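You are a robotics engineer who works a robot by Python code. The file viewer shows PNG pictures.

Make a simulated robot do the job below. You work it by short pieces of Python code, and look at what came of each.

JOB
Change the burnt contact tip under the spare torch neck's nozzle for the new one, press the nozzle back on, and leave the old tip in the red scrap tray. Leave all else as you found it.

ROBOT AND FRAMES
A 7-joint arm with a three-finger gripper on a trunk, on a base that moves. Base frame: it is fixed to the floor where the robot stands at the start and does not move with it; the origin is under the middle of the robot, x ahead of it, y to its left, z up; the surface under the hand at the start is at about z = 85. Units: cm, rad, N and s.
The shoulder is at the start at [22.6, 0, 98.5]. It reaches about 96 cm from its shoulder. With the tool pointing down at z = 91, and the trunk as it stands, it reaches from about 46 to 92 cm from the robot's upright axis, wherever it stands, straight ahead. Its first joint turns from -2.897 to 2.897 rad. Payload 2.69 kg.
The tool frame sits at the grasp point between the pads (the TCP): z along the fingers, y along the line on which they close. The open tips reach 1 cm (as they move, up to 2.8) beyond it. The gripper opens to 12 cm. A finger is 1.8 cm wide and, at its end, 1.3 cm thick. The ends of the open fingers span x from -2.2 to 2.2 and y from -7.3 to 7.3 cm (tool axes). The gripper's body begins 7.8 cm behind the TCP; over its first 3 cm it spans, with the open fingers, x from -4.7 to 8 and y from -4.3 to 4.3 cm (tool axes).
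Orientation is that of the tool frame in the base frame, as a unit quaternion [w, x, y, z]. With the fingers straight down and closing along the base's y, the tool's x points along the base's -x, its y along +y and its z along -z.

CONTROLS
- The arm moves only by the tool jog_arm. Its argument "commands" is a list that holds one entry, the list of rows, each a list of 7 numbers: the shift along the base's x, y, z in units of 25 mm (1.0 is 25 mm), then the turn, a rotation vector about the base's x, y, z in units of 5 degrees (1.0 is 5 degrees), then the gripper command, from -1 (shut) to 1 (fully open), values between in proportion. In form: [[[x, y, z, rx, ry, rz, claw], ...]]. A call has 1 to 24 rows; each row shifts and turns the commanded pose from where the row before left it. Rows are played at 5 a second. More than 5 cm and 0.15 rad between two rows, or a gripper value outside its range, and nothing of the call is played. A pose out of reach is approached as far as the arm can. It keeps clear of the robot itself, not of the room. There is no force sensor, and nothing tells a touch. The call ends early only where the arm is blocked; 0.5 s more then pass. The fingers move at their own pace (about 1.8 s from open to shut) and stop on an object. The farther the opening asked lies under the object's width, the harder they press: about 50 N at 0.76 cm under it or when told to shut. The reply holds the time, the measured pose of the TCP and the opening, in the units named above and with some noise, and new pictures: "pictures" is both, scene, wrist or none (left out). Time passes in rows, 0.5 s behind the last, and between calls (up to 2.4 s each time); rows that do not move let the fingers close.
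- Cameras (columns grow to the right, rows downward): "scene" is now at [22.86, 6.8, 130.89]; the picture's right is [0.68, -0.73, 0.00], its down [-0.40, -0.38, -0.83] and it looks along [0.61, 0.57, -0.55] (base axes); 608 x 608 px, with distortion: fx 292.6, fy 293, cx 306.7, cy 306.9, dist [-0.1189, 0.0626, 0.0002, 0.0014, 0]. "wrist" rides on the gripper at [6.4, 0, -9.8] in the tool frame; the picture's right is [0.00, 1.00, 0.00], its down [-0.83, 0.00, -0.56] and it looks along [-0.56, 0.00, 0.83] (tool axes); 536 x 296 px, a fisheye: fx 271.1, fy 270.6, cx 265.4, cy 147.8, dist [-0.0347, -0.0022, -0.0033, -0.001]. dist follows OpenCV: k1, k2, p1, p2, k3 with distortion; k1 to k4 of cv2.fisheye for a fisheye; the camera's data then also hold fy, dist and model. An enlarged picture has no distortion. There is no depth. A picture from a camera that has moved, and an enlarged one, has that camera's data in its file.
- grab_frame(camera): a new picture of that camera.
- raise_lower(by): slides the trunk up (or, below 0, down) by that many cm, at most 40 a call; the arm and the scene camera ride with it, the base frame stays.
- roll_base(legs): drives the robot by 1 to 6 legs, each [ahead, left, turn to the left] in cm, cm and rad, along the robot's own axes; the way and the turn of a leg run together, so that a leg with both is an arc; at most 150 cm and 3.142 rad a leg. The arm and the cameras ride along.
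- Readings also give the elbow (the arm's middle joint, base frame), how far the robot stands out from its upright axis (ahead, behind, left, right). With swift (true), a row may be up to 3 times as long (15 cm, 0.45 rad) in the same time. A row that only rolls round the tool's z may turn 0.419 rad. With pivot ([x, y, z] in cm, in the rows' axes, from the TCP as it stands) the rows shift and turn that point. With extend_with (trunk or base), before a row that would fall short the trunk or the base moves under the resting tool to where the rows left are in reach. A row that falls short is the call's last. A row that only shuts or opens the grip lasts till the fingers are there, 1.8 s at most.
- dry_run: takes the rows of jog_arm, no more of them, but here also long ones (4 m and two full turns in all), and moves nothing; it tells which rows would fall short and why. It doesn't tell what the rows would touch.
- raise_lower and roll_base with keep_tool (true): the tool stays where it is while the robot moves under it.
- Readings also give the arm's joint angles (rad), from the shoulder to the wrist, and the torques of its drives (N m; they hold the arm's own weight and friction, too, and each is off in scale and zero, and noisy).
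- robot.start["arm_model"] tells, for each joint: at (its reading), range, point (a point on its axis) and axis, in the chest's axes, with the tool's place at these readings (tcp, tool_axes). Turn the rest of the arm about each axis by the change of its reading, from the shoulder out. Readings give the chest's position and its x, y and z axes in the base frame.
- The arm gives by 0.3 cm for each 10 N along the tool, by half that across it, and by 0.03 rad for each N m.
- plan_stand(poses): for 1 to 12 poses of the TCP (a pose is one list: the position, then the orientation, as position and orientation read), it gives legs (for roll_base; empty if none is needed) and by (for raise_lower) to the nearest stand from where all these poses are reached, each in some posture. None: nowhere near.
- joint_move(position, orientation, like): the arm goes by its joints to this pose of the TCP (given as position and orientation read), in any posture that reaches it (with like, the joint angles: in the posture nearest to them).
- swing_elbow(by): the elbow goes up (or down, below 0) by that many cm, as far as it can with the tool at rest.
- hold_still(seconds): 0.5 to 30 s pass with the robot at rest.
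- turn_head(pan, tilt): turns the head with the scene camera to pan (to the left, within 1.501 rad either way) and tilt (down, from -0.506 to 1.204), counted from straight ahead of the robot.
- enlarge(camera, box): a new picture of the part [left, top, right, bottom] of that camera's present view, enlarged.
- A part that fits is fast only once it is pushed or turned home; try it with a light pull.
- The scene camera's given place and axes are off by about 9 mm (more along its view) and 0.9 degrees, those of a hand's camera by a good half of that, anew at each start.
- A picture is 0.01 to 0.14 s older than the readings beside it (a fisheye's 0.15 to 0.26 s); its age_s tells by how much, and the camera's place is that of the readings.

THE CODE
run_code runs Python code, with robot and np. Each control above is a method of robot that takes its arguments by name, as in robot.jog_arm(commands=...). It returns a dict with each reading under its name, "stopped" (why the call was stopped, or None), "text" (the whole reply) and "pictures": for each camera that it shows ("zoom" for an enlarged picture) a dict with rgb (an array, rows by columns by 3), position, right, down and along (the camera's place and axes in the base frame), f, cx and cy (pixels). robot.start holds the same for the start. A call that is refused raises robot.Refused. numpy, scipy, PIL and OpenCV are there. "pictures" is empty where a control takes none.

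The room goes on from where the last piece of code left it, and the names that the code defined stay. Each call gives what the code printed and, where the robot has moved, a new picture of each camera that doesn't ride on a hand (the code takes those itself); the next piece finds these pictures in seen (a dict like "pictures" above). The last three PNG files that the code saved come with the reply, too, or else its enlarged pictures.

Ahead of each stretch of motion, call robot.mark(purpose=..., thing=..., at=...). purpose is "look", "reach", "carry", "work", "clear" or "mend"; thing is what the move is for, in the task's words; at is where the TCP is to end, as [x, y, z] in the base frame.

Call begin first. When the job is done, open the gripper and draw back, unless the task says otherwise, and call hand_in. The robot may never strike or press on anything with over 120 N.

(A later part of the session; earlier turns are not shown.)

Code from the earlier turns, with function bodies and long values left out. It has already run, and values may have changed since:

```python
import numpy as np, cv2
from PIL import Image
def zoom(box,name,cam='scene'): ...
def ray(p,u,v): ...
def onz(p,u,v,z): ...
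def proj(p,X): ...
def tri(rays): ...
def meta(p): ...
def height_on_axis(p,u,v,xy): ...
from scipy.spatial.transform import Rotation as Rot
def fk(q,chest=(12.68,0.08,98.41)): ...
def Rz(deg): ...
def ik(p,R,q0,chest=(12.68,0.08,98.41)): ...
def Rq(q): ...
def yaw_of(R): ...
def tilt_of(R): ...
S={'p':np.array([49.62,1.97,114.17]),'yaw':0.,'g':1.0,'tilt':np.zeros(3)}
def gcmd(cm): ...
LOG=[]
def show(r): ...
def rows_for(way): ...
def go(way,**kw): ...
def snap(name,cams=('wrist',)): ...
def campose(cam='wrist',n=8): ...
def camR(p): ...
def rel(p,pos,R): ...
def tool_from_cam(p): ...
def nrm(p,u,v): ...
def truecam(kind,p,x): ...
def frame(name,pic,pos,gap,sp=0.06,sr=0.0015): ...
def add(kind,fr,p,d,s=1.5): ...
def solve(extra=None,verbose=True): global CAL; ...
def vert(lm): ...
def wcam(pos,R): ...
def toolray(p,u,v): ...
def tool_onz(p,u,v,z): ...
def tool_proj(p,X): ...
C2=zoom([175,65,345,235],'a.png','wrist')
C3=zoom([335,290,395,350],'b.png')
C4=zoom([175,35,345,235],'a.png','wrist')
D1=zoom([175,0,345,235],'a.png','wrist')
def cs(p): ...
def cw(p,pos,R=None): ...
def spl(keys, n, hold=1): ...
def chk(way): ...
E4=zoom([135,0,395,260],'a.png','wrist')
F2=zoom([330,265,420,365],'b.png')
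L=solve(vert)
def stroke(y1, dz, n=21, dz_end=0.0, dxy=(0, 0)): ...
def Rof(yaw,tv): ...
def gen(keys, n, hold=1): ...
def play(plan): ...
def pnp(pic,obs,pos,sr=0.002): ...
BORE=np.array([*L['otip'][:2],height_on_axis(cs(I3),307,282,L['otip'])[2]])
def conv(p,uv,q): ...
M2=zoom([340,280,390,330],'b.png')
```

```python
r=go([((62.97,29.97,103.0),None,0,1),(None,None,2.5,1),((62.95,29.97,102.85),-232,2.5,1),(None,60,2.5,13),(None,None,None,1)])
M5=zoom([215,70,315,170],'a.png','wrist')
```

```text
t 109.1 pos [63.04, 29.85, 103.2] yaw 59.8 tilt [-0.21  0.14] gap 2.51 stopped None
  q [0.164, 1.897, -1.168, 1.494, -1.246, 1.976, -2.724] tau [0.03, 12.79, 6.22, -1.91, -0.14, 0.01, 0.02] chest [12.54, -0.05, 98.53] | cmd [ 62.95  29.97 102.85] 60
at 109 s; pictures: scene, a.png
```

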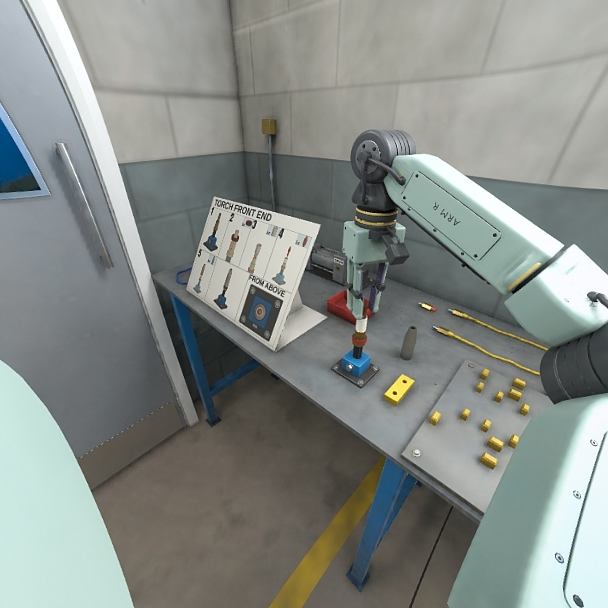

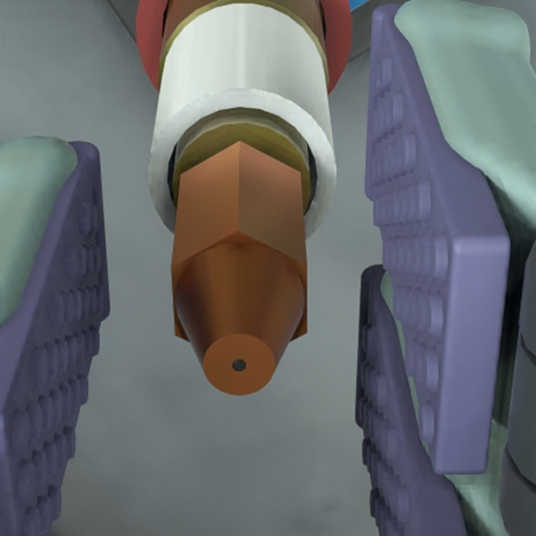

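```python
r=go([(None,None,0,1),(None,None,0,1)])
r=go(stroke(-240,-0.08,21))
M6=zoom([340,280,390,330],'b.png')
r=go([(None,None,2.5,1),(None,60,2.5,13),(None,None,None,1)])
M7=zoom([215,70,315,170],'a.png','wrist')
```

```text
t 110.4 pos [63.12, 29.91, 103.04] yaw 59.3 tilt [0.04 0.16] gap 1.02 stopped None
  q [0.164, 1.899, -1.169, 1.494, -1.248, 1.972, -2.714] tau [-0.15, 12.13, 6.07, -1.12, 0.72, 0.46, -0.03] chest [12.57, -0.03, 98.53] | cmd [ 62.95  29.97 102.85] 60
t 115.0 pos [63.09, 29.95, 103.07] yaw 119.3 tilt [-0.04  0.16] gap 1.02 stopped None
  q [0.22, 2.059, -1.333, 1.492, -1.086, 1.815, 2.45] tau [0.52, 12.63, 6.21, -3.96, 0.59, 0.39, -0.04] chest [12.56, -0.02, 98.49] | cmd [ 62.95  29.97 102.77] -240.0
t 118.7 pos [63.14, 29.98, 102.95] yaw 59.7 tilt [-0.01  0.26] gap 2.47 stopped None
  q [0.173, 1.918, -1.19, 1.496, -1.225, 1.951, -2.728] tau [-1.31, 12.81, 5.83, -2.91, 0.02, 0.09, -0.06] chest [12.55, -0.04, 98.57] | cmd [ 62.95  29.97 102.77] 60
at 119 s; pictures: scene, b.png, a.png
```

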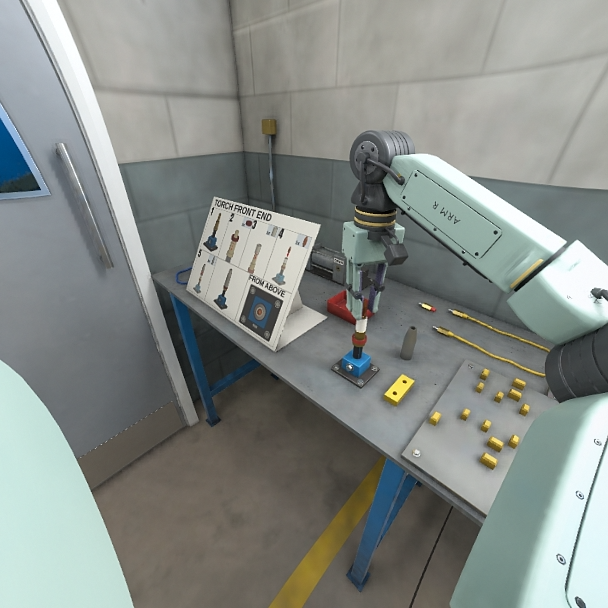

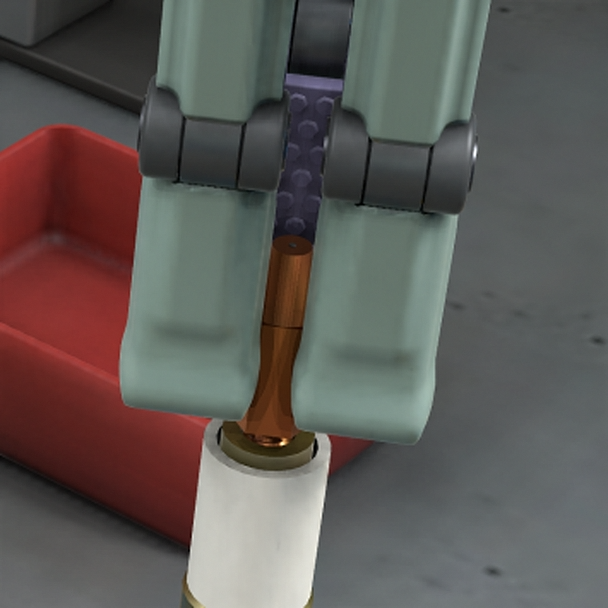

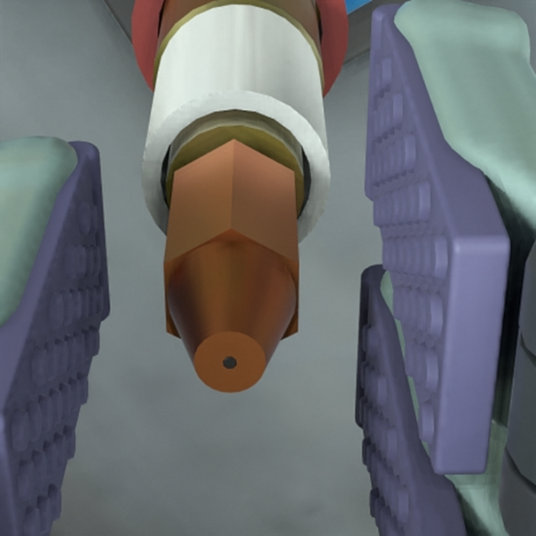

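```python
print('tip top',height_on_axis(cs(M6),293,245,L['otip']).round(2))
r=go([(None,None,0,1),(None,None,0,1)])
r=go(stroke(-240,-0.08,21))
M8=zoom([340,280,390,330],'b.png')
if abs(r['joint torques'][6])<0.2 and abs(yaw_of(Rq(r['orientation']))-120)<2:
    r=go([(None,None,2.5,1),(None,60,2.5,13),(None,None,None,1)])
M9=zoom([215,70,315,170],'a.png','wrist')
```

```text
tip top [ 63.08  29.96 103.01]
t 120.0 pos [63.11, 29.99, 103.14] yaw 59.7 tilt [0.04 0.16] gap 1.0 stopped None
  q [0.173, 1.918, -1.192, 1.496, -1.227, 1.951, -2.728] tau [-1.45, 12.98, 6.4, -2.11, 0.46, -0.06, -0.07] chest [12.56, -0.04, 98.57] | cmd [ 62.95  29.97 102.77] 60
t 124.6 pos [63.11, 30.11, 102.9] yaw 119.7 tilt [0.12 0.2 ] gap 1.0 stopped None
  q [0.23, 2.094, -1.367, 1.496, -1.052, 1.78, 2.428] tau [0.43, 11.37, 4.92, -3.6, 0.75, 0.58, -0.04] chest [12.55, -0.04, 98.51] | cmd [ 62.95  29.97 102.69] -240.0
t 128.1 pos [63.16, 29.86, 103.02] yaw 60.3 tilt [-0.02  0.26] gap 2.51 stopped None
  q [0.168, 1.901, -1.173, 1.494, -1.243, 1.967, -2.733] tau [-1.19, 12.73, 6.06, -2.69, -0.05, 0.03, -0.01] chest [12.54, -0.05, 98.5] | cmd [ 62.95  29.97 102.69] 60
at 128 s; pictures: scene, b.png, a.png
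```

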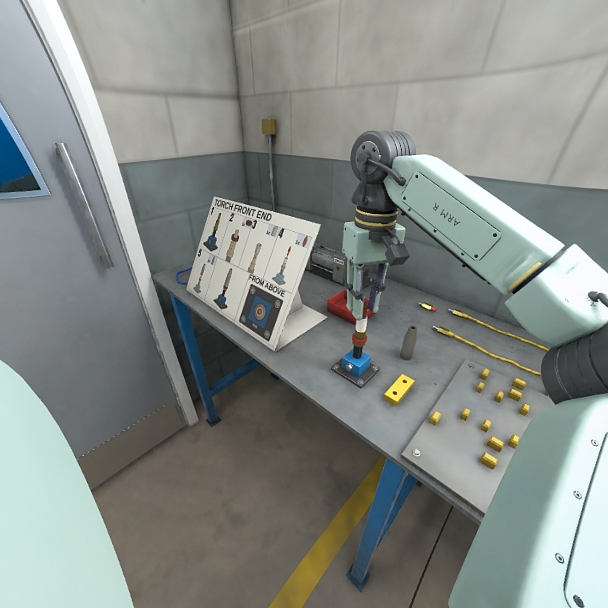

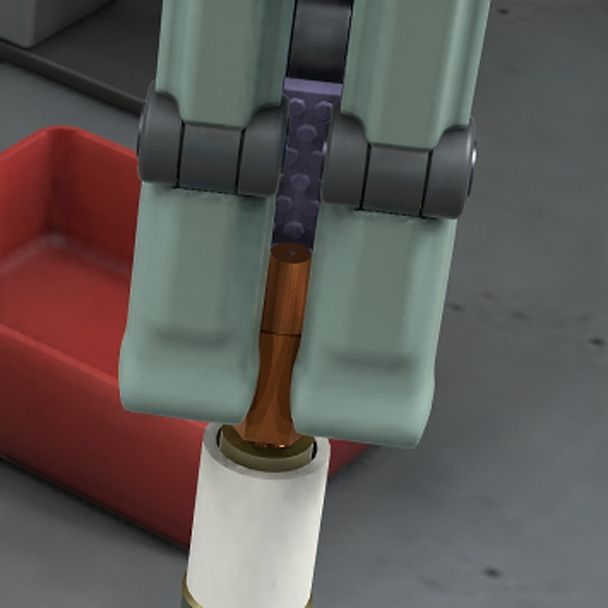

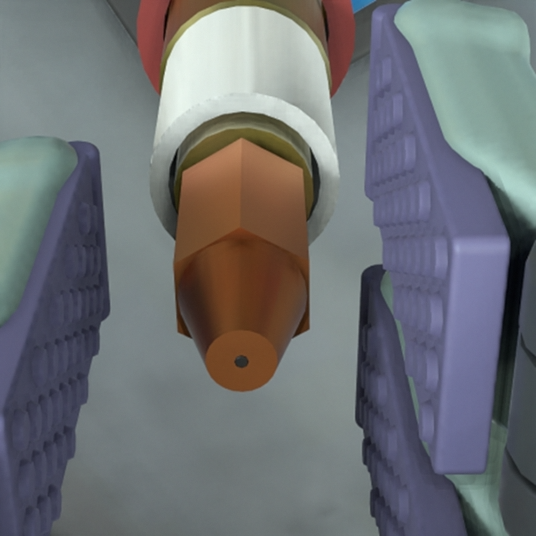

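```python
print('tip top',height_on_axis(cs(M8),290.5,254,L['otip']).round(2))
r=go([(None,None,0,1),(None,None,0,1)])
r=go(stroke(-240,-0.08,21))
M10=zoom([340,280,390,330],'b.png')
if abs(r['joint torques'][6])<0.15 and abs(yaw_of(Rq(r['orientation']))-120)<2:
    r=go([(None,None,2.5,1),(None,60,2.5,13),(None,None,None,1)])
M11=zoom([215,70,315,170],'a.png','wrist')
```

```text
tip top [ 63.07  29.97 102.87]
t 129.5 pos [63.24, 30.09, 102.86] yaw 59.7 tilt [0.14 0.21] gap 1.01 stopped None
  q [0.166, 1.902, -1.175, 1.496, -1.243, 1.965, -2.721] tau [-0.36, 12.74, 6.33, -2.36, 0.13, 0.05, -0.07] chest [12.55, -0.04, 98.5] | cmd [ 62.95  29.97 102.69] 60
t 134.1 pos [63.07, 29.94, 102.85] yaw 119.8 tilt [0.11 0.2 ] gap 1.01 stopped None
  q [0.225, 2.07, -1.344, 1.497, -1.075, 1.799, 2.44] tau [0.88, 12.05, 5.41, -4.37, 0.2, 0.83, -0.03] chest [12.56, -0.02, 98.48] | cmd [ 62.95  29.97 102.61] -240.0
t 137.8 pos [63.02, 29.92, 102.92] yaw 60.1 tilt [-0.06  0.1 ] gap 2.48 stopped None
  q [0.18, 1.927, -1.203, 1.501, -1.215, 1.937, -2.735] tau [-0.59, 12.92, 5.9, -2.95, -0.02, 0.06, -0.03] chest [12.61, -0.15, 98.61] | cmd [ 62.95  29.97 102.61] 60
at 138 s; pictures: scene, b.png, a.png
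```

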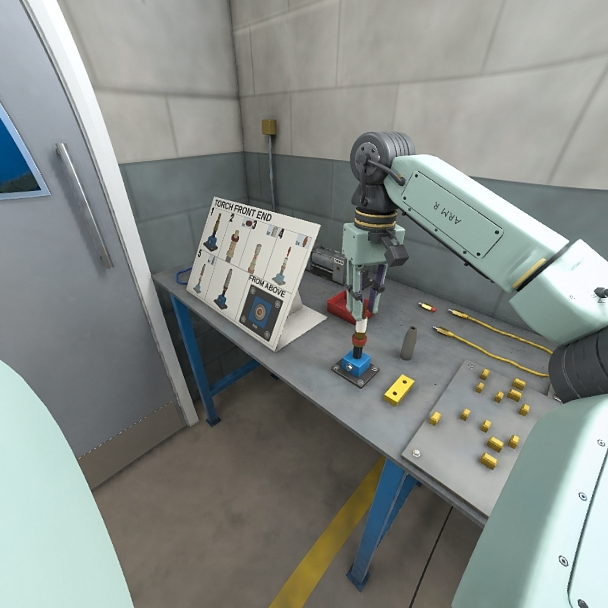

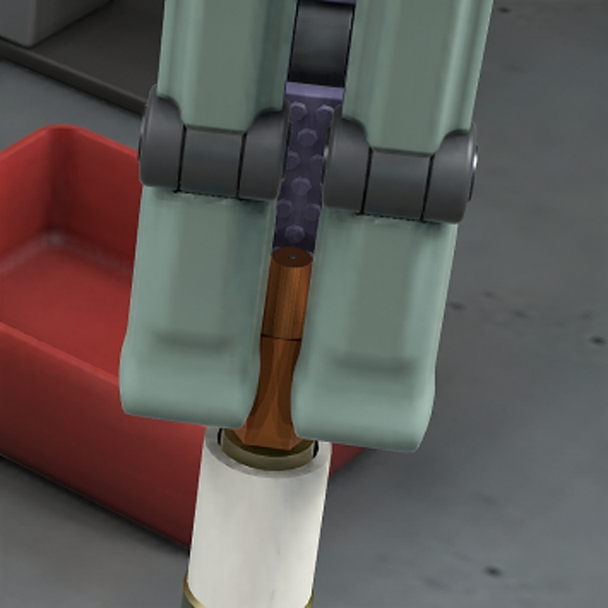

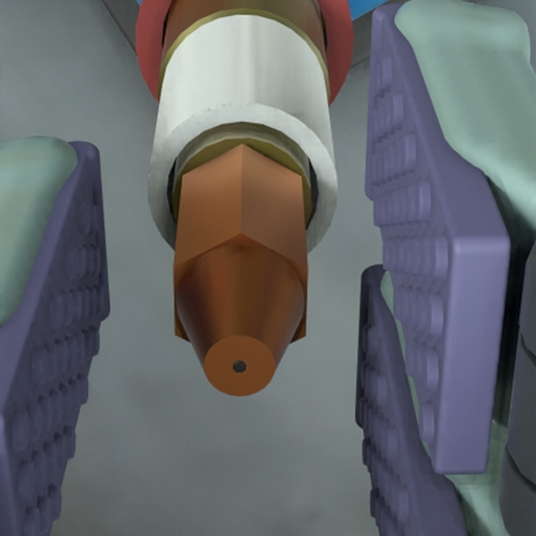

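```python
print('tip top',height_on_axis(cs(M10),292,257.5,L['otip']).round(2))
r=go([((62.95,29.97,102.65),None,0,1),(None,None,0,2)])
def yerr(r): return (yaw_of(Rq(r['orientation']))-S['yaw']+180)%360-180
for step in [60,48,32,24,24,24,16,16,16,16,16]:
    n=int(np.ceil(step/8.2)); p=S['p']-[0,0,0.1*step/300]
    r=go([(p,S['yaw']-step,0,n)])
    if r['stopped'] or r['joint torques'][6]>0.12 or yerr(r)>1.3 or r['finger_gap']>1.1: break
M12=zoom([340,280,390,330],'b.png')
M13=zoom([215,70,315,170],'a.png','wrist')
```

```text
tip top [ 63.08  29.95 102.78]
t 139.1 pos [63.03, 29.93, 102.89] yaw 60.1 tilt [-0.06  0.1 ] gap 1.19 stopped None
  q [0.178, 1.925, -1.203, 1.499, -1.215, 1.939, -2.735] tau [-0.99, 12.62, 5.97, -3.71, -0.56, -0.53, -0.01] chest [12.61, -0.16, 98.61] | cmd [ 62.95  29.97 102.65] 60
t 141.1 pos [63.05, 30.01, 102.88] yaw 0.0 tilt [-0.11  0.11] gap 1.19 stopped None
  q [0.215, 2.028, -1.304, 1.499, -1.112, 1.84, -1.73] tau [0.51, 12.02, 5.13, -5.23, -0.71, 0.49, -0.01] chest [12.61, -0.14, 98.61] | cmd [ 62.95  29.97 102.63] 0
at 141 s; pictures: scene, b.png, a.png
```

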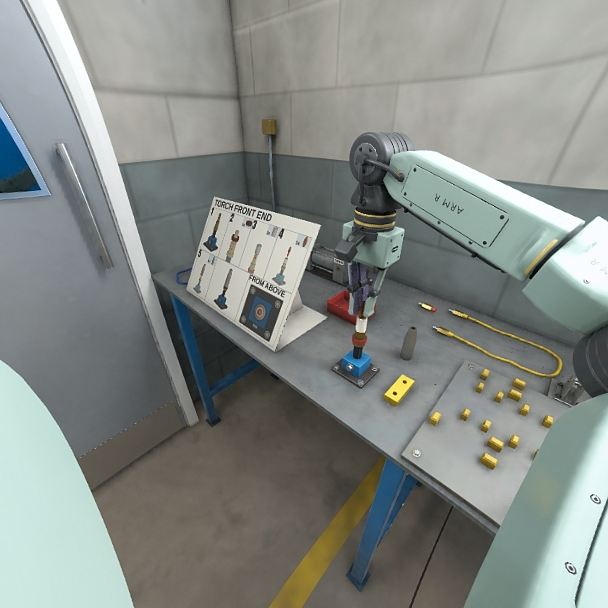

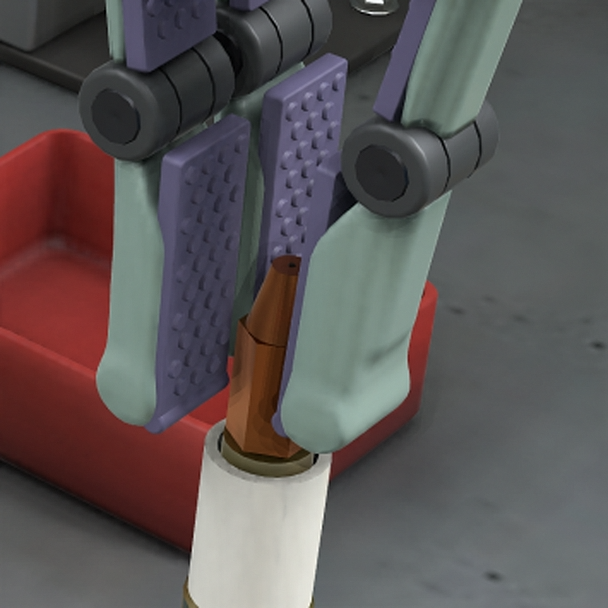

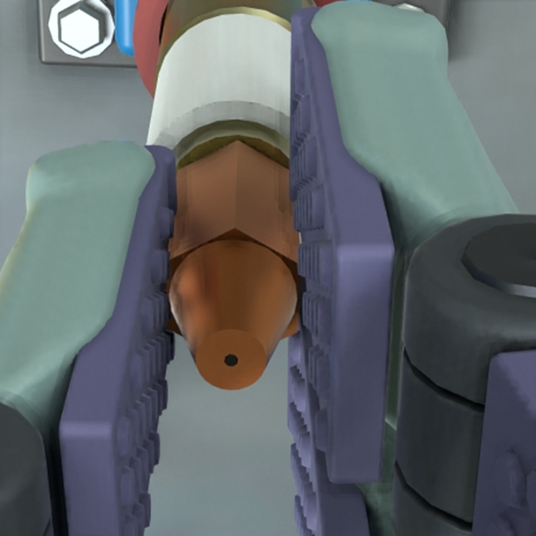

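```python
for step in [40,32,24,24,16,16,16,16,16,16,16]:
    n=int(np.ceil(step/8.2)); p=S['p']-[0,0,0.1*step/300]
    r=go([(p,S['yaw']-step,0,n)])
    if r['stopped'] or r['joint torques'][6]>0.1 or yerr(r)>1.3 or r['finger_gap']>1.26: break
M12=zoom([340,280,390,330],'b.png')
M13=zoom([215,70,315,170],'a.png','wrist')
```

```text
t 142.5 pos [63.07, 30.06, 102.87] yaw -40.1 tilt [-0.07  0.15] gap 1.19 stopped None
  q [0.227, 2.084, -1.356, 1.496, -1.059, 1.792, -1.056] tau [2.02, 11.95, 5.22, -5.78, -0.73, 0.34, -0.03] chest [12.63, -0.07, 98.39] | cmd [ 62.95  29.97 102.62] -40
t 143.6 pos [63.05, 30.05, 102.9] yaw -72.0 tilt [-0.12  0.23] gap 1.19 stopped None
  q [0.218, 2.053, -1.328, 1.496, -1.091, 1.819, -0.485] tau [1.81, 12.26, 5.2, -5.12, -0.62, 0.3, -0.04] chest [12.64, -0.07, 98.44] | cmd [ 62.95  29.97 102.61] -72
t 144.5 pos [63.08, 30.05, 102.89] yaw -96.2 tilt [-0.08  0.09] gap 1.19 stopped None
  q [0.218, 2.049, -1.326, 1.496, -1.094, 1.82, -0.065] tau [1.42, 12.14, 5.67, -5.41, -0.69, 0.4, -0.04] chest [12.63, -0.0, 98.53] | cmd [ 62.95  29.97 102.6 ] -96
t 145.4 pos [63.12, 30.04, 102.81] yaw -120.0 tilt [-0.11  0.2 ] gap 1.19 stopped None
  q [0.218, 2.049, -1.326, 1.496, -1.093, 1.819, 0.351] tau [1.25, 12.5, 6.13, -5.96, -0.84, 0.43, 0.0] chest [12.63, 0.01, 98.54] | cmd [ 62.95  29.97 102.59] -120
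t 146.2 pos [63.14, 30.02, 102.8] yaw -136.0 tilt [0.02 0.26] gap 1.19 stopped None
  q [0.229, 2.084, -1.36, 1.496, -1.059, 1.787, 0.613] tau [1.74, 12.31, 5.8, -6.27, -0.85, 0.21, -0.03] chest [12.64, 0.01, 98.53] | cmd [ 62.95  29.97 102.58] -136
t 147.1 pos [63.15, 30.01, 102.8] yaw -152.1 tilt [-0.17  0.19] gap 1.19 stopped None
  q [0.225, 2.072, -1.347, 1.494, -1.072, 1.799, 0.901] tau [2.25, 12.39, 5.52, -6.78, -1.15, 0.48, -0.03] chest [12.65, 0.01, 98.46] | cmd [ 62.95  29.97 102.58] -152
t 147.9 pos [63.16, 29.99, 102.79] yaw -167.8 tilt [-0.01  0.11] gap 1.19 stopped None
  q [0.222, 2.049, -1.326, 1.499, -1.094, 1.817, 1.187] tau [-0.1, 12.72, 5.71, -4.59, 0.27, 0.65, 0.08] chest [12.65, 0.04, 98.6] | cmd [ 62.95  29.97 102.57] -168
t 148.6 pos [63.08, 30.05, 102.79] yaw 176.6 tilt [0.   0.11] gap 1.05 stopped None
  q [0.222, 2.063, -1.335, 1.496, -1.082, 1.81, 1.456] tau [2.36, 12.03, 6.26, -6.06, -0.88, 0.42, 0.14] chest [12.63, -0.06, 98.5] | cmd [ 62.95  29.97 102.57] -184
at 149 s; pictures: scene, b.png, a.png
```

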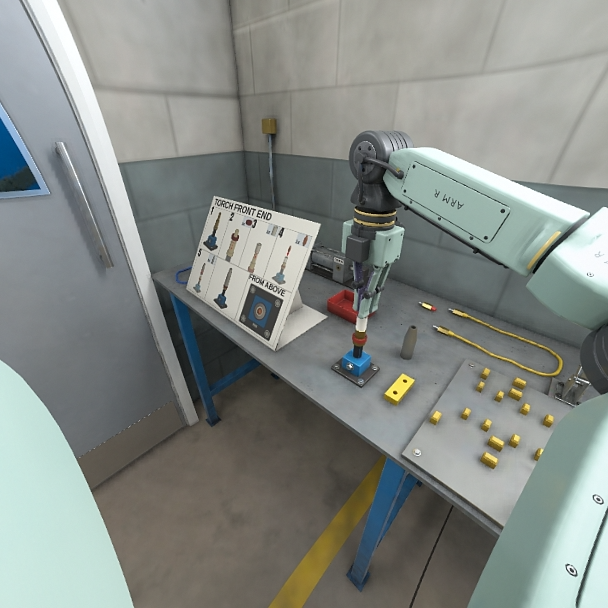

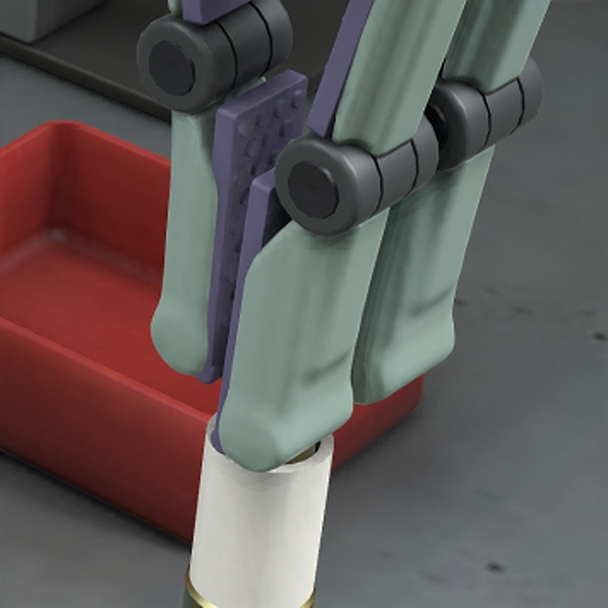

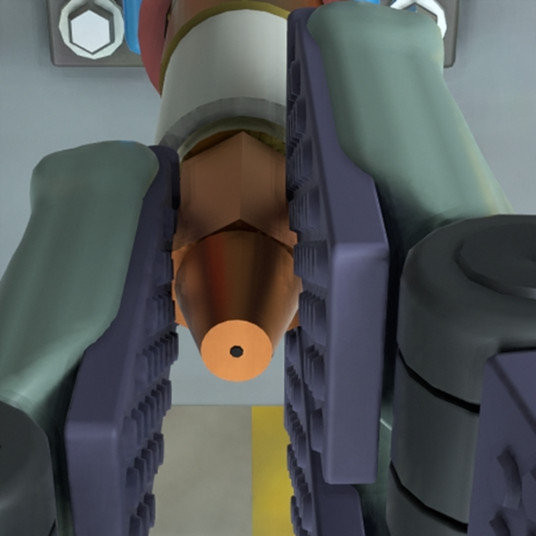

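```python
for step in [4,4,4]:
    r=go([(None,S['yaw']-step,0,1)])
    print('   yerr',round(yerr(r),2))
    if r['stopped'] or r['joint torques'][6]>0.35 or yerr(r)>1.6 or r['finger_gap']>1.26: break
M14=zoom([215,70,315,170],'a.png','wrist')
```

```text
t 149.3 pos [63.11, 30.04, 102.79] yaw 172.7 tilt [0.04 0.57] gap 1.05 stopped None
  q [0.227, 2.07, -1.34, 1.497, -1.072, 1.798, 1.52] tau [2.98, 12.74, 5.61, -5.28, -0.36, 1.05, 0.31] chest [12.64, -0.04, 98.51] | cmd [ 62.95  29.97 102.57] -188
   yerr 0.66
t 149.8 pos [63.13, 30.05, 102.8] yaw 168.6 tilt [0.02 0.23] gap 1.09 stopped None
  q [0.227, 2.079, -1.353, 1.492, -1.063, 1.792, 1.583] tau [2.35, 12.28, 5.81, -6.38, -0.84, 0.58, 0.23] chest [12.63, -0.06, 98.51] | cmd [ 62.95  29.97 102.57] -192
   yerr 0.64
t 150.3 pos [63.16, 30.05, 102.8] yaw 164.5 tilt [-0.2   0.26] gap 1.13 stopped None
  q [0.223, 2.066, -1.34, 1.492, -1.075, 1.806, 1.662] tau [1.94, 12.19, 5.66, -5.62, -0.25, 1.13, 0.23] chest [12.65, 0.15, 98.43] | cmd [ 62.95  29.97 102.57] -196
   yerr 0.49
at 150 s; pictures: scene, a.png
```

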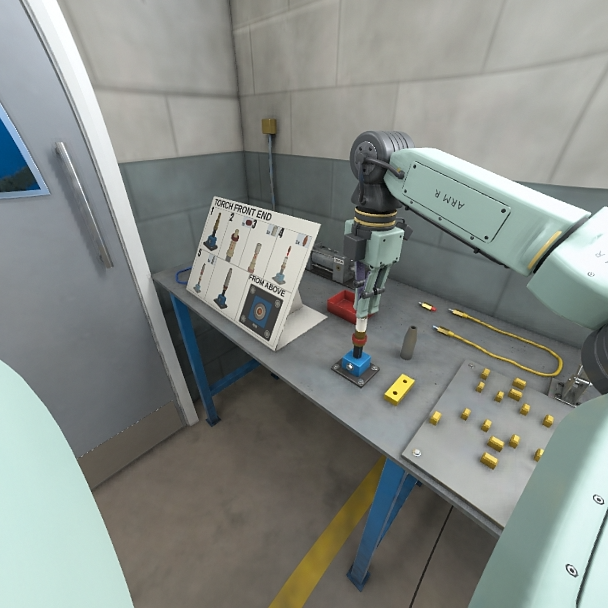

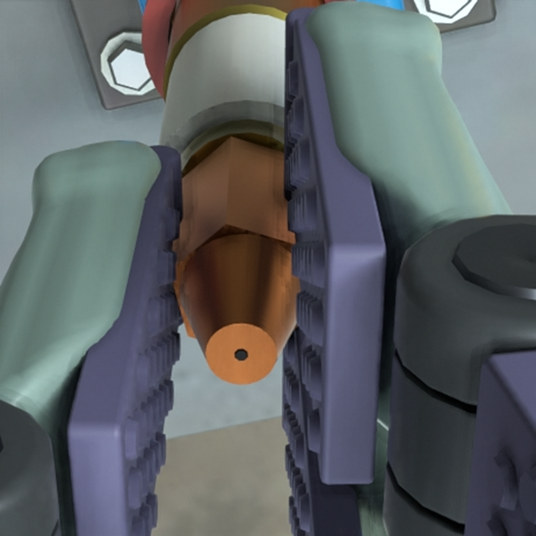

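```python
print('nozzle top (scene)',onz(cs(F2),533,381,85.27+9.4).round(2))
robot.mark(purpose='clear',thing='new contact tip',at=[63,30,106.5])
r=go([(None,None,3.0,1),((62.97,29.97,106.3),-194,3.6,3)])
robot.mark(purpose='reach',thing='nozzle',at=[74.6,24,90.2])
r=play(gen([(0.35,67.5,27.6,106.5,-188,4.4,0,0),(0.7,73.4,24.6,102.8,-182,4.8,0,0),(1,74.5,24.0,98.2,-180,4.8,0,0)],10,2))
N1=zoom([195,0,335,140],'a.png','wrist')
N2=zoom([380,290,450,365],'b.png')
N3=zoom([345,292,385,332],'c.png')
```

```text
nozzle top (scene) [73.04 23.38 94.67]
t 152.0 pos [63.2, 29.95, 106.73] yaw 166.2 tilt [0.01 0.11] gap 3.6 stopped None
  q [0.195, 2.114, -1.316, 1.403, -1.051, 1.873, 1.602] tau [-0.04, 11.26, 5.61, -4.09, -0.21, -0.1, -0.02] chest [12.65, 0.12, 98.43] | cmd [ 62.97  29.97 106.3 ] -194
max step 2.52 cm 1.95 deg
t 154.6 pos [74.5, 23.96, 98.56] yaw 179.9 tilt [-0.23  0.  ] gap 4.79 stopped None
  q [0.258, 1.939, -1.403, 1.279, -1.253, 1.829, 1.096] tau [-0.72, 14.67, 5.77, -3.38, 0.01, 0.08, -0.01] chest [12.63, 0.12, 98.44] | cmd [74.5 24.  98.2] -180.0
  elbow [55.8, -4.88, 111.75]
at 155 s; pictures: scene, a.png, b.png, c.png
```

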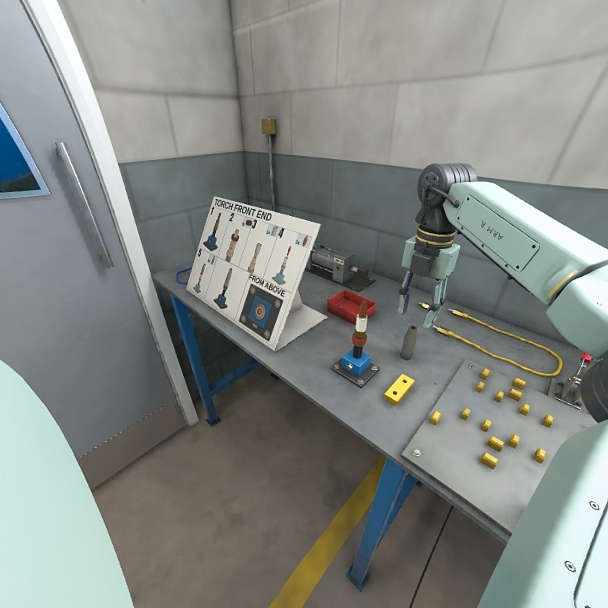

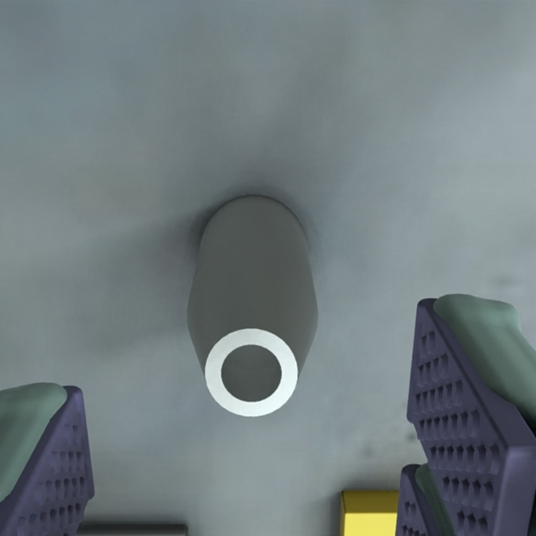

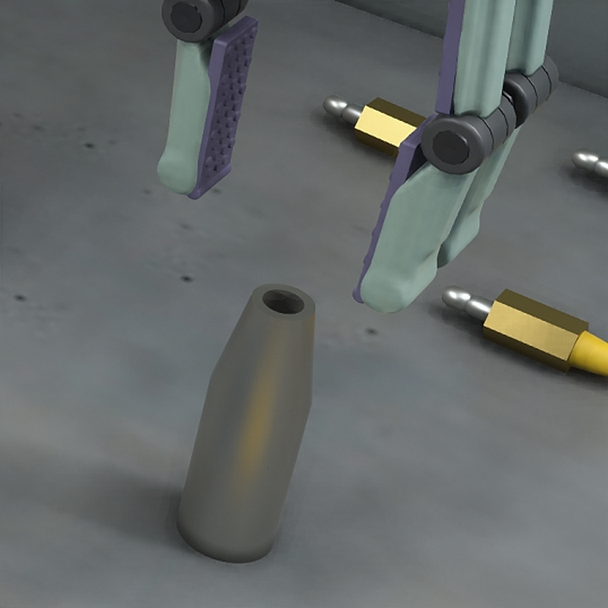

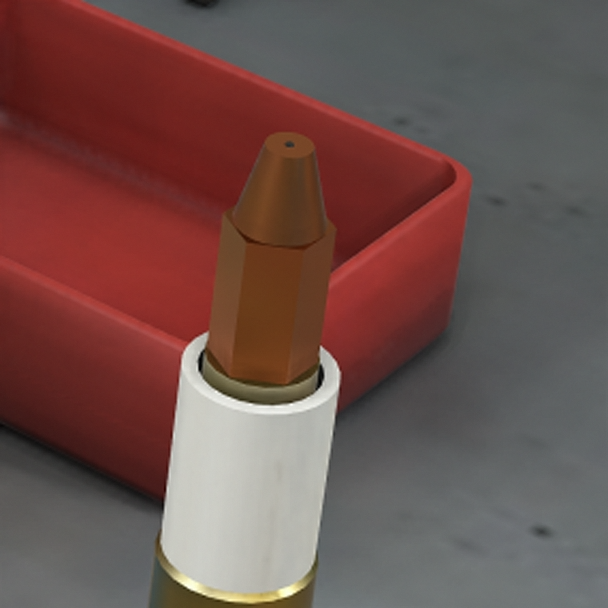

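```python
print('new tip top',height_on_axis(cs(N3),289,144.5,L['otip']).round(2))
def zaxis(p,u,v,x=0.0):
    o,d=toolray(p,u,v); return o+d*(x-o[0])/d[0]
for n,p,uv in [('C2',C2,(260,460)),('C4',C4,(268,403)),('D1',D1,(268,428)),('E4',E4,(258,378))]: print(n,zaxis(p,*uv).round(2))
n1=cw(N1,r['position'])
X,e=tri([ray(n1,251.5,372),ray(cs(N2),283,301)]); print('nozzle top',X.round(2),e, 'tool',r['position'])
print('top in tool at several z',[tool_onz(N1,251.5,372,z).round(2) for z in (4.6,4.8,5.0)])
print('bottom near edge',tool_onz(N1,254,195,r['position'][2]-85.3).round(2))
c3=cs(C3)
for n,uv in [('top',(291,113)),('bottom edge front',(243,511))]:
    print(n,height_on_axis(c3,*uv,L['otip']).round(2))
```

```text
new tip top [ 63.07  29.96 102.69]
C2 [ 0.    0.04 -4.51]
C4 [ 0.    0.09 -3.29]
D1 [ 0.    0.08 -3.32]
E4 [ 0.    0.09 -3.31]
nozzle top [74.54 23.89 93.52] [np.float64(0.016996034012890855), np.float64(0.01699603401288792)] tool [74.5, 23.96, 98.56]
top in tool at several z [array([0.24, 0.04, 4.6 ]), array([0.16, 0.04, 4.8 ]), array([0.08, 0.03, 5.  ])]
bottom near edge [ 1.4   0.02 13.26]
top [ 63.07  29.97 102.83]
bottom edge front [63.1  29.91 93.47]
at 155 s; pictures: none, as the robot has not moved
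```

```python
r=go([((74.53,23.98,94),None,4.3,3),((74.53,23.98,89.85),None,3.5,4),(None,None,None,2)])
N4=zoom([175,65,345,235],'a.png','wrist'); print(tool_proj(N4,[0,0.05,r['position'][2]-93.52]))
N5=zoom([380,300,450,370],'b.png')
```

```text
t 156.5 pos [74.73, 24.0, 90.12] yaw 179.9 tilt [0.11 0.11] gap 3.49 stopped None
  q [0.302, 1.833, -1.475, 1.412, -1.325, 1.7, 1.141] tau [0.07, 14.74, 6.61, -2.25, -0.08, 0.03, -0.07] chest [12.64, 0.12, 98.43] | cmd [74.53 23.98 89.85] -180.0
[[263.38994518 383.0891507 ]]
at 157 s; pictures: scene, a.png, b.png
```

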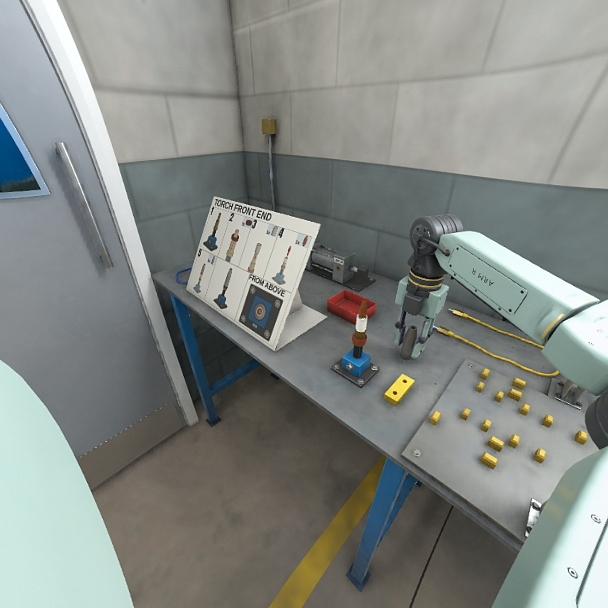

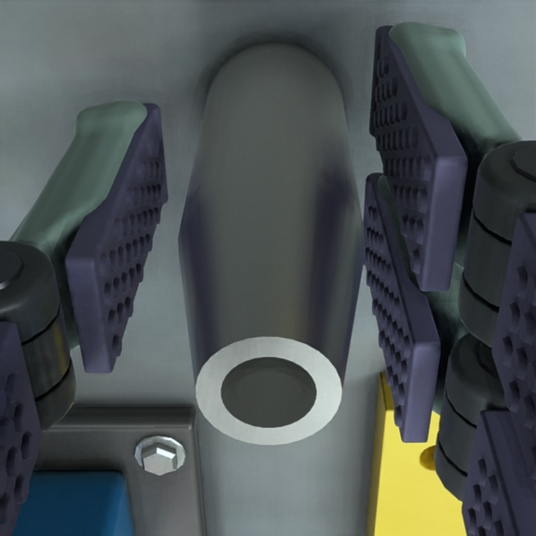

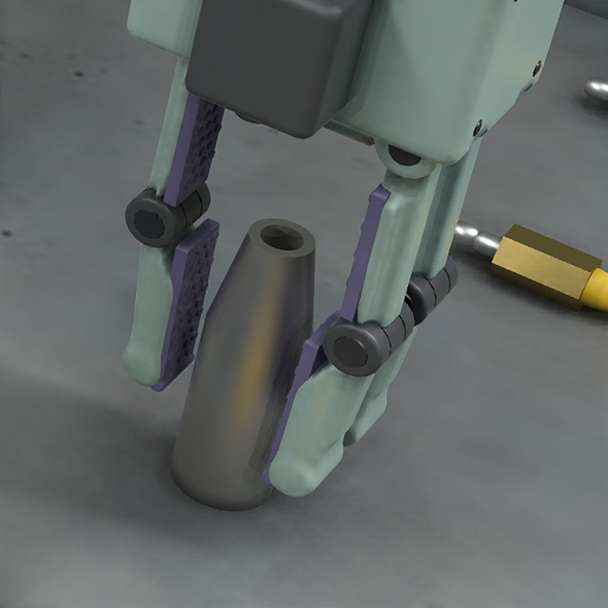

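```python
r=go([((74.47,23.96,89.85),None,3.1,1),(None,None,0,1),(None,None,0,1)])
N6=zoom([175,65,345,235],'c.png','wrist')
robot.mark(purpose='carry',thing='nozzle back onto the torch neck',at=[63.08,29.96,104])
r=play(gen([(0.15,74.45,23.97,92.5,-180,0,0,0),(0.45,72.5,25,104,-180,0,0,0),(0.7,67,27.9,109,-180,0,0,0),(0.88,63.3,29.8,109,-180,0,0,0),(1,62.95,29.95,108.2,-180,0,0,0)],17,3))
O1=zoom([175,0,345,235],'a.png','wrist')
O2=zoom([335,255,400,330],'b.png')
O3=zoom([205,0,325,120],'c.png','wrist')
```

```text
t 157.9 pos [74.74, 23.88, 90.2] yaw 179.9 tilt [0.11 0.11] gap 2.6 stopped None
  q [0.305, 1.833, -1.475, 1.417, -1.325, 1.698, 1.143] tau [-0.18, 14.51, 6.5, -1.88, 0.01, 0.08, -0.04] chest [12.64, 0.12, 98.43] | cmd [74.47 23.96 89.85] -180.0
max step 2.68 cm 0.00 deg
t 162.0 pos [63.17, 29.81, 108.52] yaw 179.9 tilt [-0.11 -0.23] gap 2.6 stopped None
  q [0.168, 2.107, -1.279, 1.351, -1.073, 1.934, 1.36] tau [-0.9, 12.16, 5.46, -4.62, -0.09, 0.04, -0.07] chest [12.55, 0.04, 98.55] | cmd [ 62.95  29.95 108.2 ] -180.0
  elbow [53.15, -1.48, 117.86]
at 162 s; pictures: scene, a.png, b.png, c.png
```

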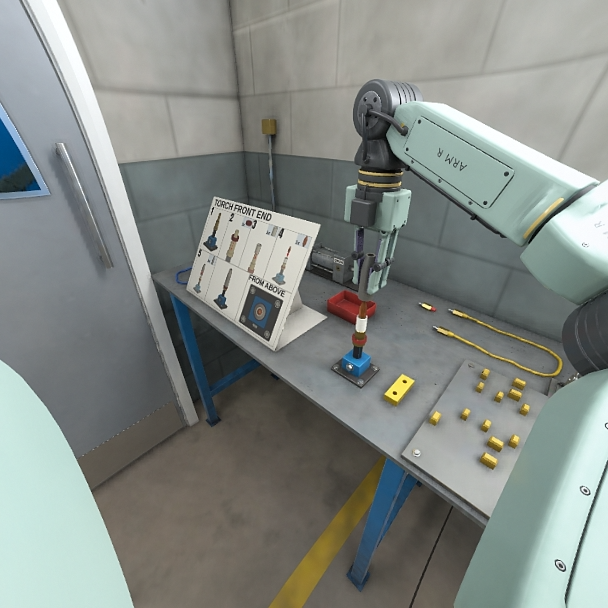

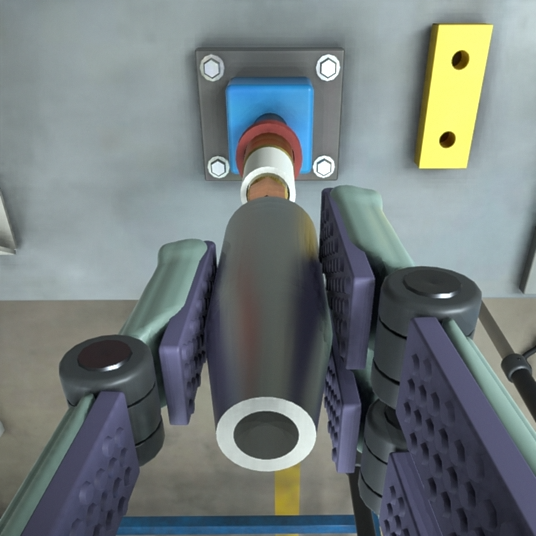

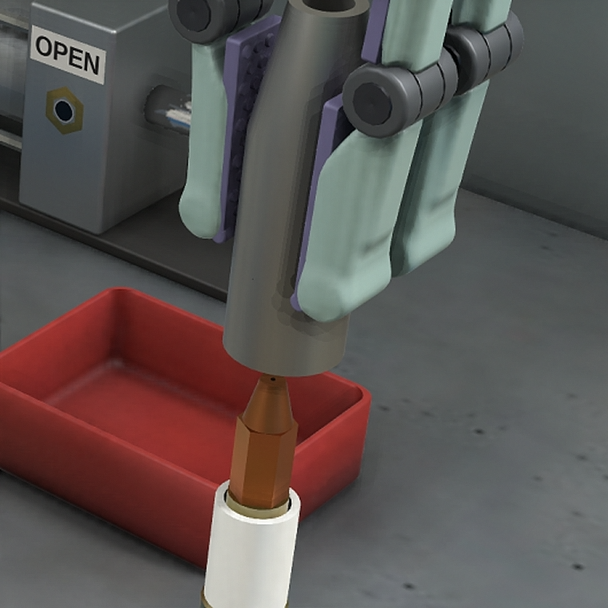

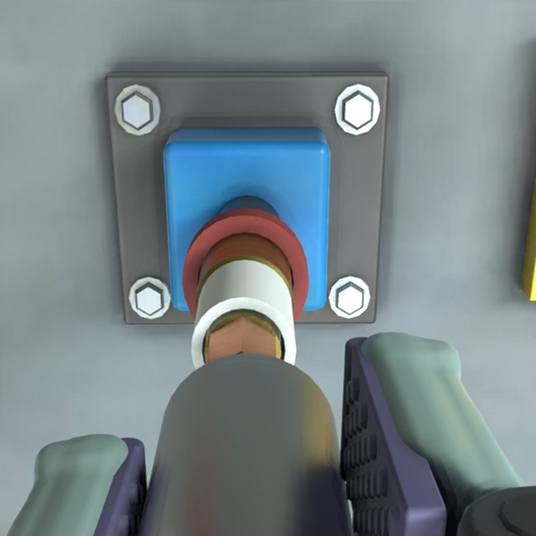

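```python
P,R=pnp(O3,[('b++',(136,110)),('b+-',(358,110)),('b-+',(148,299)),('b--',(350,298))],r['position'])
for z in (102.7,99.5,96.5): print('axis in tool',(R.T@(np.r_[BORE[:2],z]-P)).round(2))
top=zaxis(O1,266,434); print('nozzle top in tool',top.round(2))
e=tool_onz(O3,250,355,top[2]+8.27); print('bottom near edge',e.round(2))
o2=cs(O2)
print('scene nozzle bottom',height_on_axis(o2,286,340,BORE).round(2),'top',height_on_axis(o2,329,0,BORE).round(2))
im=O3['rgb'].copy(); t=np.linspace(0,2*np.pi,80)
for q in tool_proj(O3,np.c_[1.35*np.cos(t),0.07+1.35*np.sin(t),top[2]+8.27+0*t]): cv2.circle(im,(int(round(q[0])),int(round(q[1]))),1,(0,255,0),-1)
for q in tool_proj(O3,(BORE+np.c_[1.01*np.cos(t),1.01*np.sin(t),-0.2+0*t]-P)@R): cv2.circle(im,(int(round(q[0])),int(round(q[1]))),0,(255,0,0),-1)
Image.fromarray(im[230:480,125:375]).resize((750,750),Image.LANCZOS).save('a.png')
```

```text
pnp [ 63.15  29.88 108.56] yaw 179.88 tilt [-0.09 -0.27] res 0.5 (cam tool [ 63.64  29.73 108.46] [-0.09 -0.27] )
axis in tool [-0.06 -0.11  5.86]
axis in tool [-0.06 -0.12  9.06]
axis in tool [-0.05 -0.13 12.06]
nozzle top in tool [ 0.    0.05 -3.46]
bottom near edge [1.2  0.06 4.81]
scene nozzle bottom [ 63.17  29.8  103.76] top [ 63.15  29.83 111.91]
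at 162 s; pictures: a.png
```

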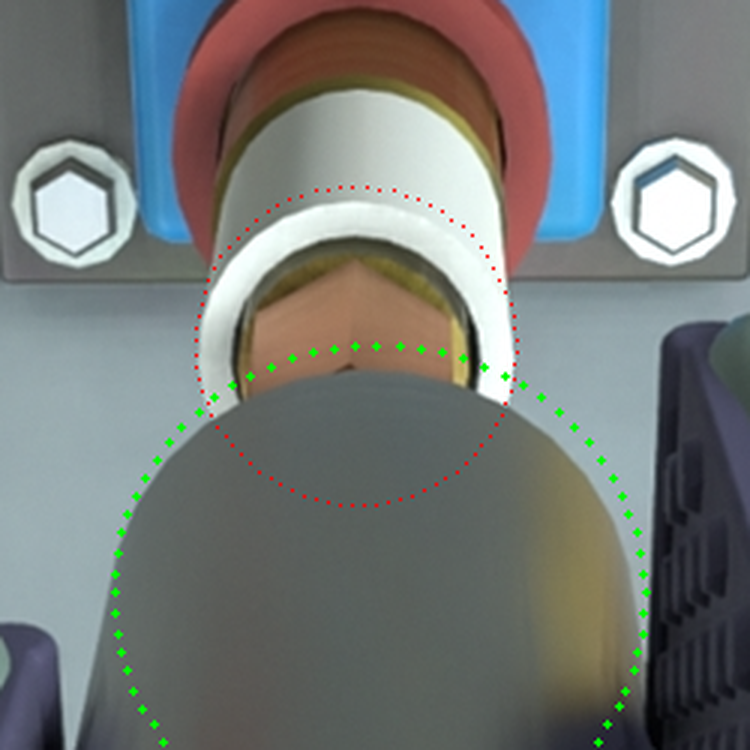

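```python
robot.mark(purpose='work',thing='nozzle (press it on)',at=[63.08,29.96,99.3])
r=go([((62.92,30.07,107.2),None,0,2),((62.92,30.07,104.2),None,0,4),(None,None,None,2)])
O4=zoom([225,40,305,120],'a.png','wrist')
O5=zoom([342,300,382,340],'b.png')
O6=zoom([205,0,325,120],'c.png','wrist')
```

```text
t 163.7 pos [63.15, 30.03, 104.54] yaw 179.8 tilt [-0.   -0.23] gap 2.6 stopped None
  q [0.197, 2.058, -1.304, 1.45, -1.096, 1.866, 1.395] tau [-0.53, 11.93, 5.86, -5.01, -0.1, -0.02, -0.08] chest [12.54, 0.04, 98.55] | cmd [ 62.92  30.07 104.2 ] -180.0
at 164 s; pictures: scene, a.png, b.png, c.png
```

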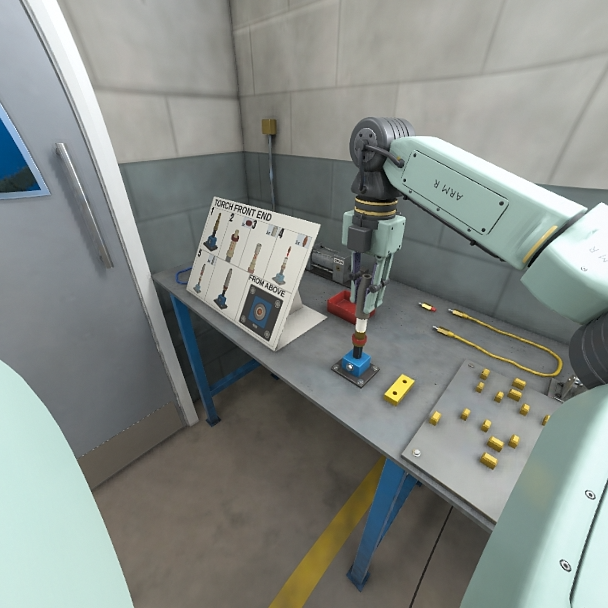

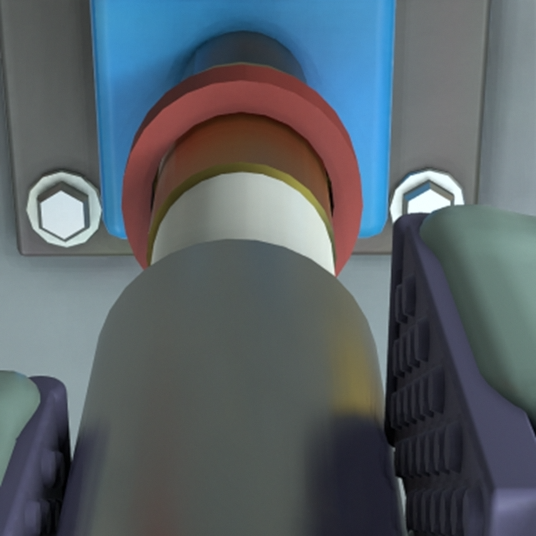

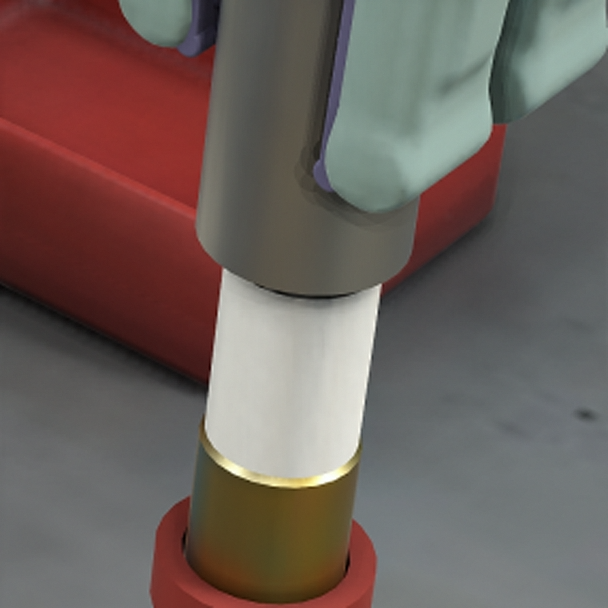

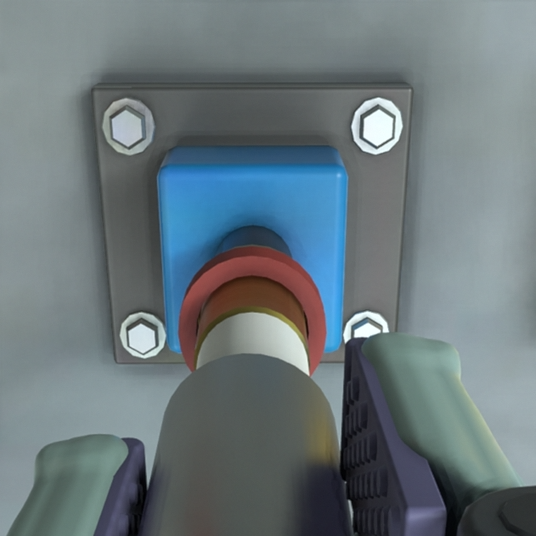

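```python
def force(r,r0):
    q=np.array(r['joint angles']); p0,R0,_=fk(q); J=np.zeros((6,7))
    for i in range(7):
        d=q.copy(); d[i]+=1e-4; p,R,_=fk(d); J[:3,i]=(p-p0)/1e-4/100; J[3:,i]=Rot.from_matrix(R@R0.T).as_rotvec()/1e-4
    dt=np.array(r['joint torques'])-np.array(r0['joint torques'])
    return np.linalg.lstsq(J[:3].T,dt,rcond=None)[0].round(1)
R_free=LOG[-1]
r=go([((62.92,30.07,103.4),None,0,3),((62.92,30.07,100.8),None,0,6),(None,None,None,1)]); print('force by arm',force(r,R_free))
P1=zoom([175,35,345,235],'a.png','wrist')
P2=zoom([335,285,395,350],'b.png')
```

```text
t 166.0 pos [63.08, 29.95, 101.24] yaw 179.8 tilt [-0.   -0.23] gap 2.6 stopped None
  q [0.222, 2.018, -1.33, 1.527, -1.121, 1.808, 1.419] tau [-0.96, 12.01, 6.12, -3.84, 0.15, 0.23, -0.02] chest [12.55, 0.05, 98.55] | cmd [ 62.92  30.07 100.8 ] -180.0
force by arm [-3.  -1.  -0.2]
at 166 s; pictures: scene, a.png, b.png
```

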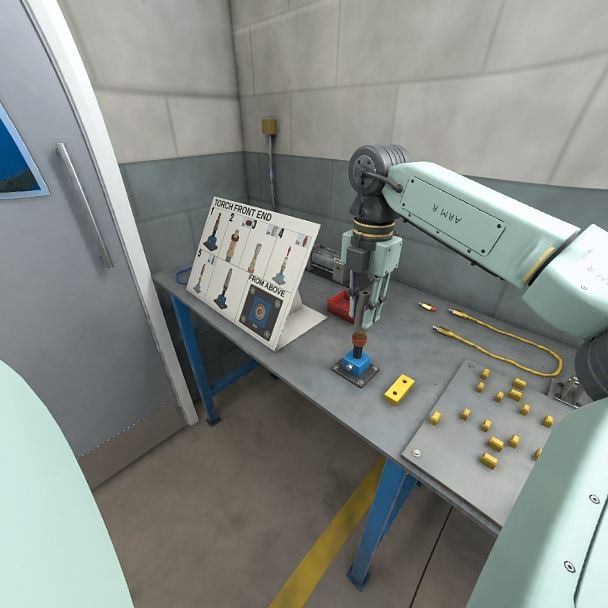

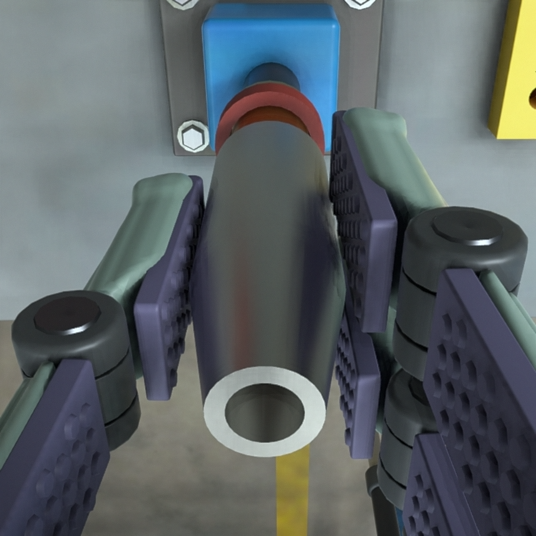

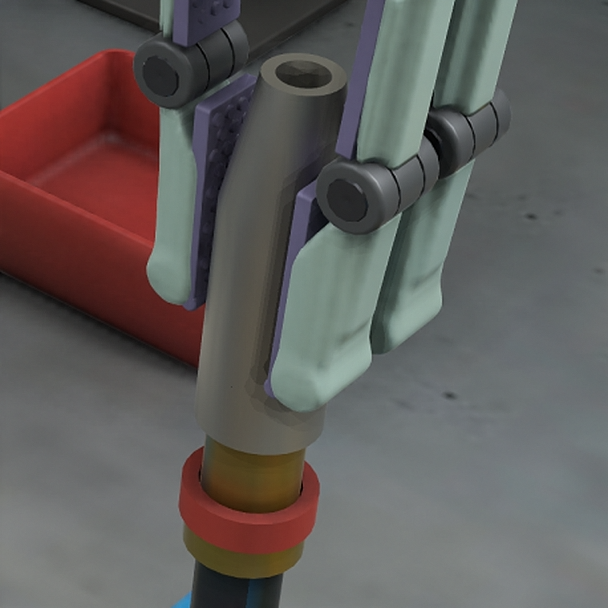

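```python
r=go([((62.92,30.07,98.3),None,0,8),(None,None,None,1)]); print('force by arm',force(r,R_free))
P3=zoom([175,65,345,235],'a.png','wrist')
P4=zoom([335,290,395,350],'b.png')
```

```text
t 167.8 pos [63.13, 29.99, 99.56] yaw 179.9 tilt [0.46 0.11] gap 2.6 stopped None
  q [0.232, 1.981, -1.335, 1.573, -1.155, 1.782, 1.438] tau [-1.76, 7.91, 1.75, 0.41, 1.4, 0.67, -0.01] chest [12.54, 0.09, 98.68] | cmd [62.92 30.07 98.3 ] -180.0
force by arm [ -9.8  -3.6 -13.5]
at 168 s; pictures: scene, a.png, b.png
```

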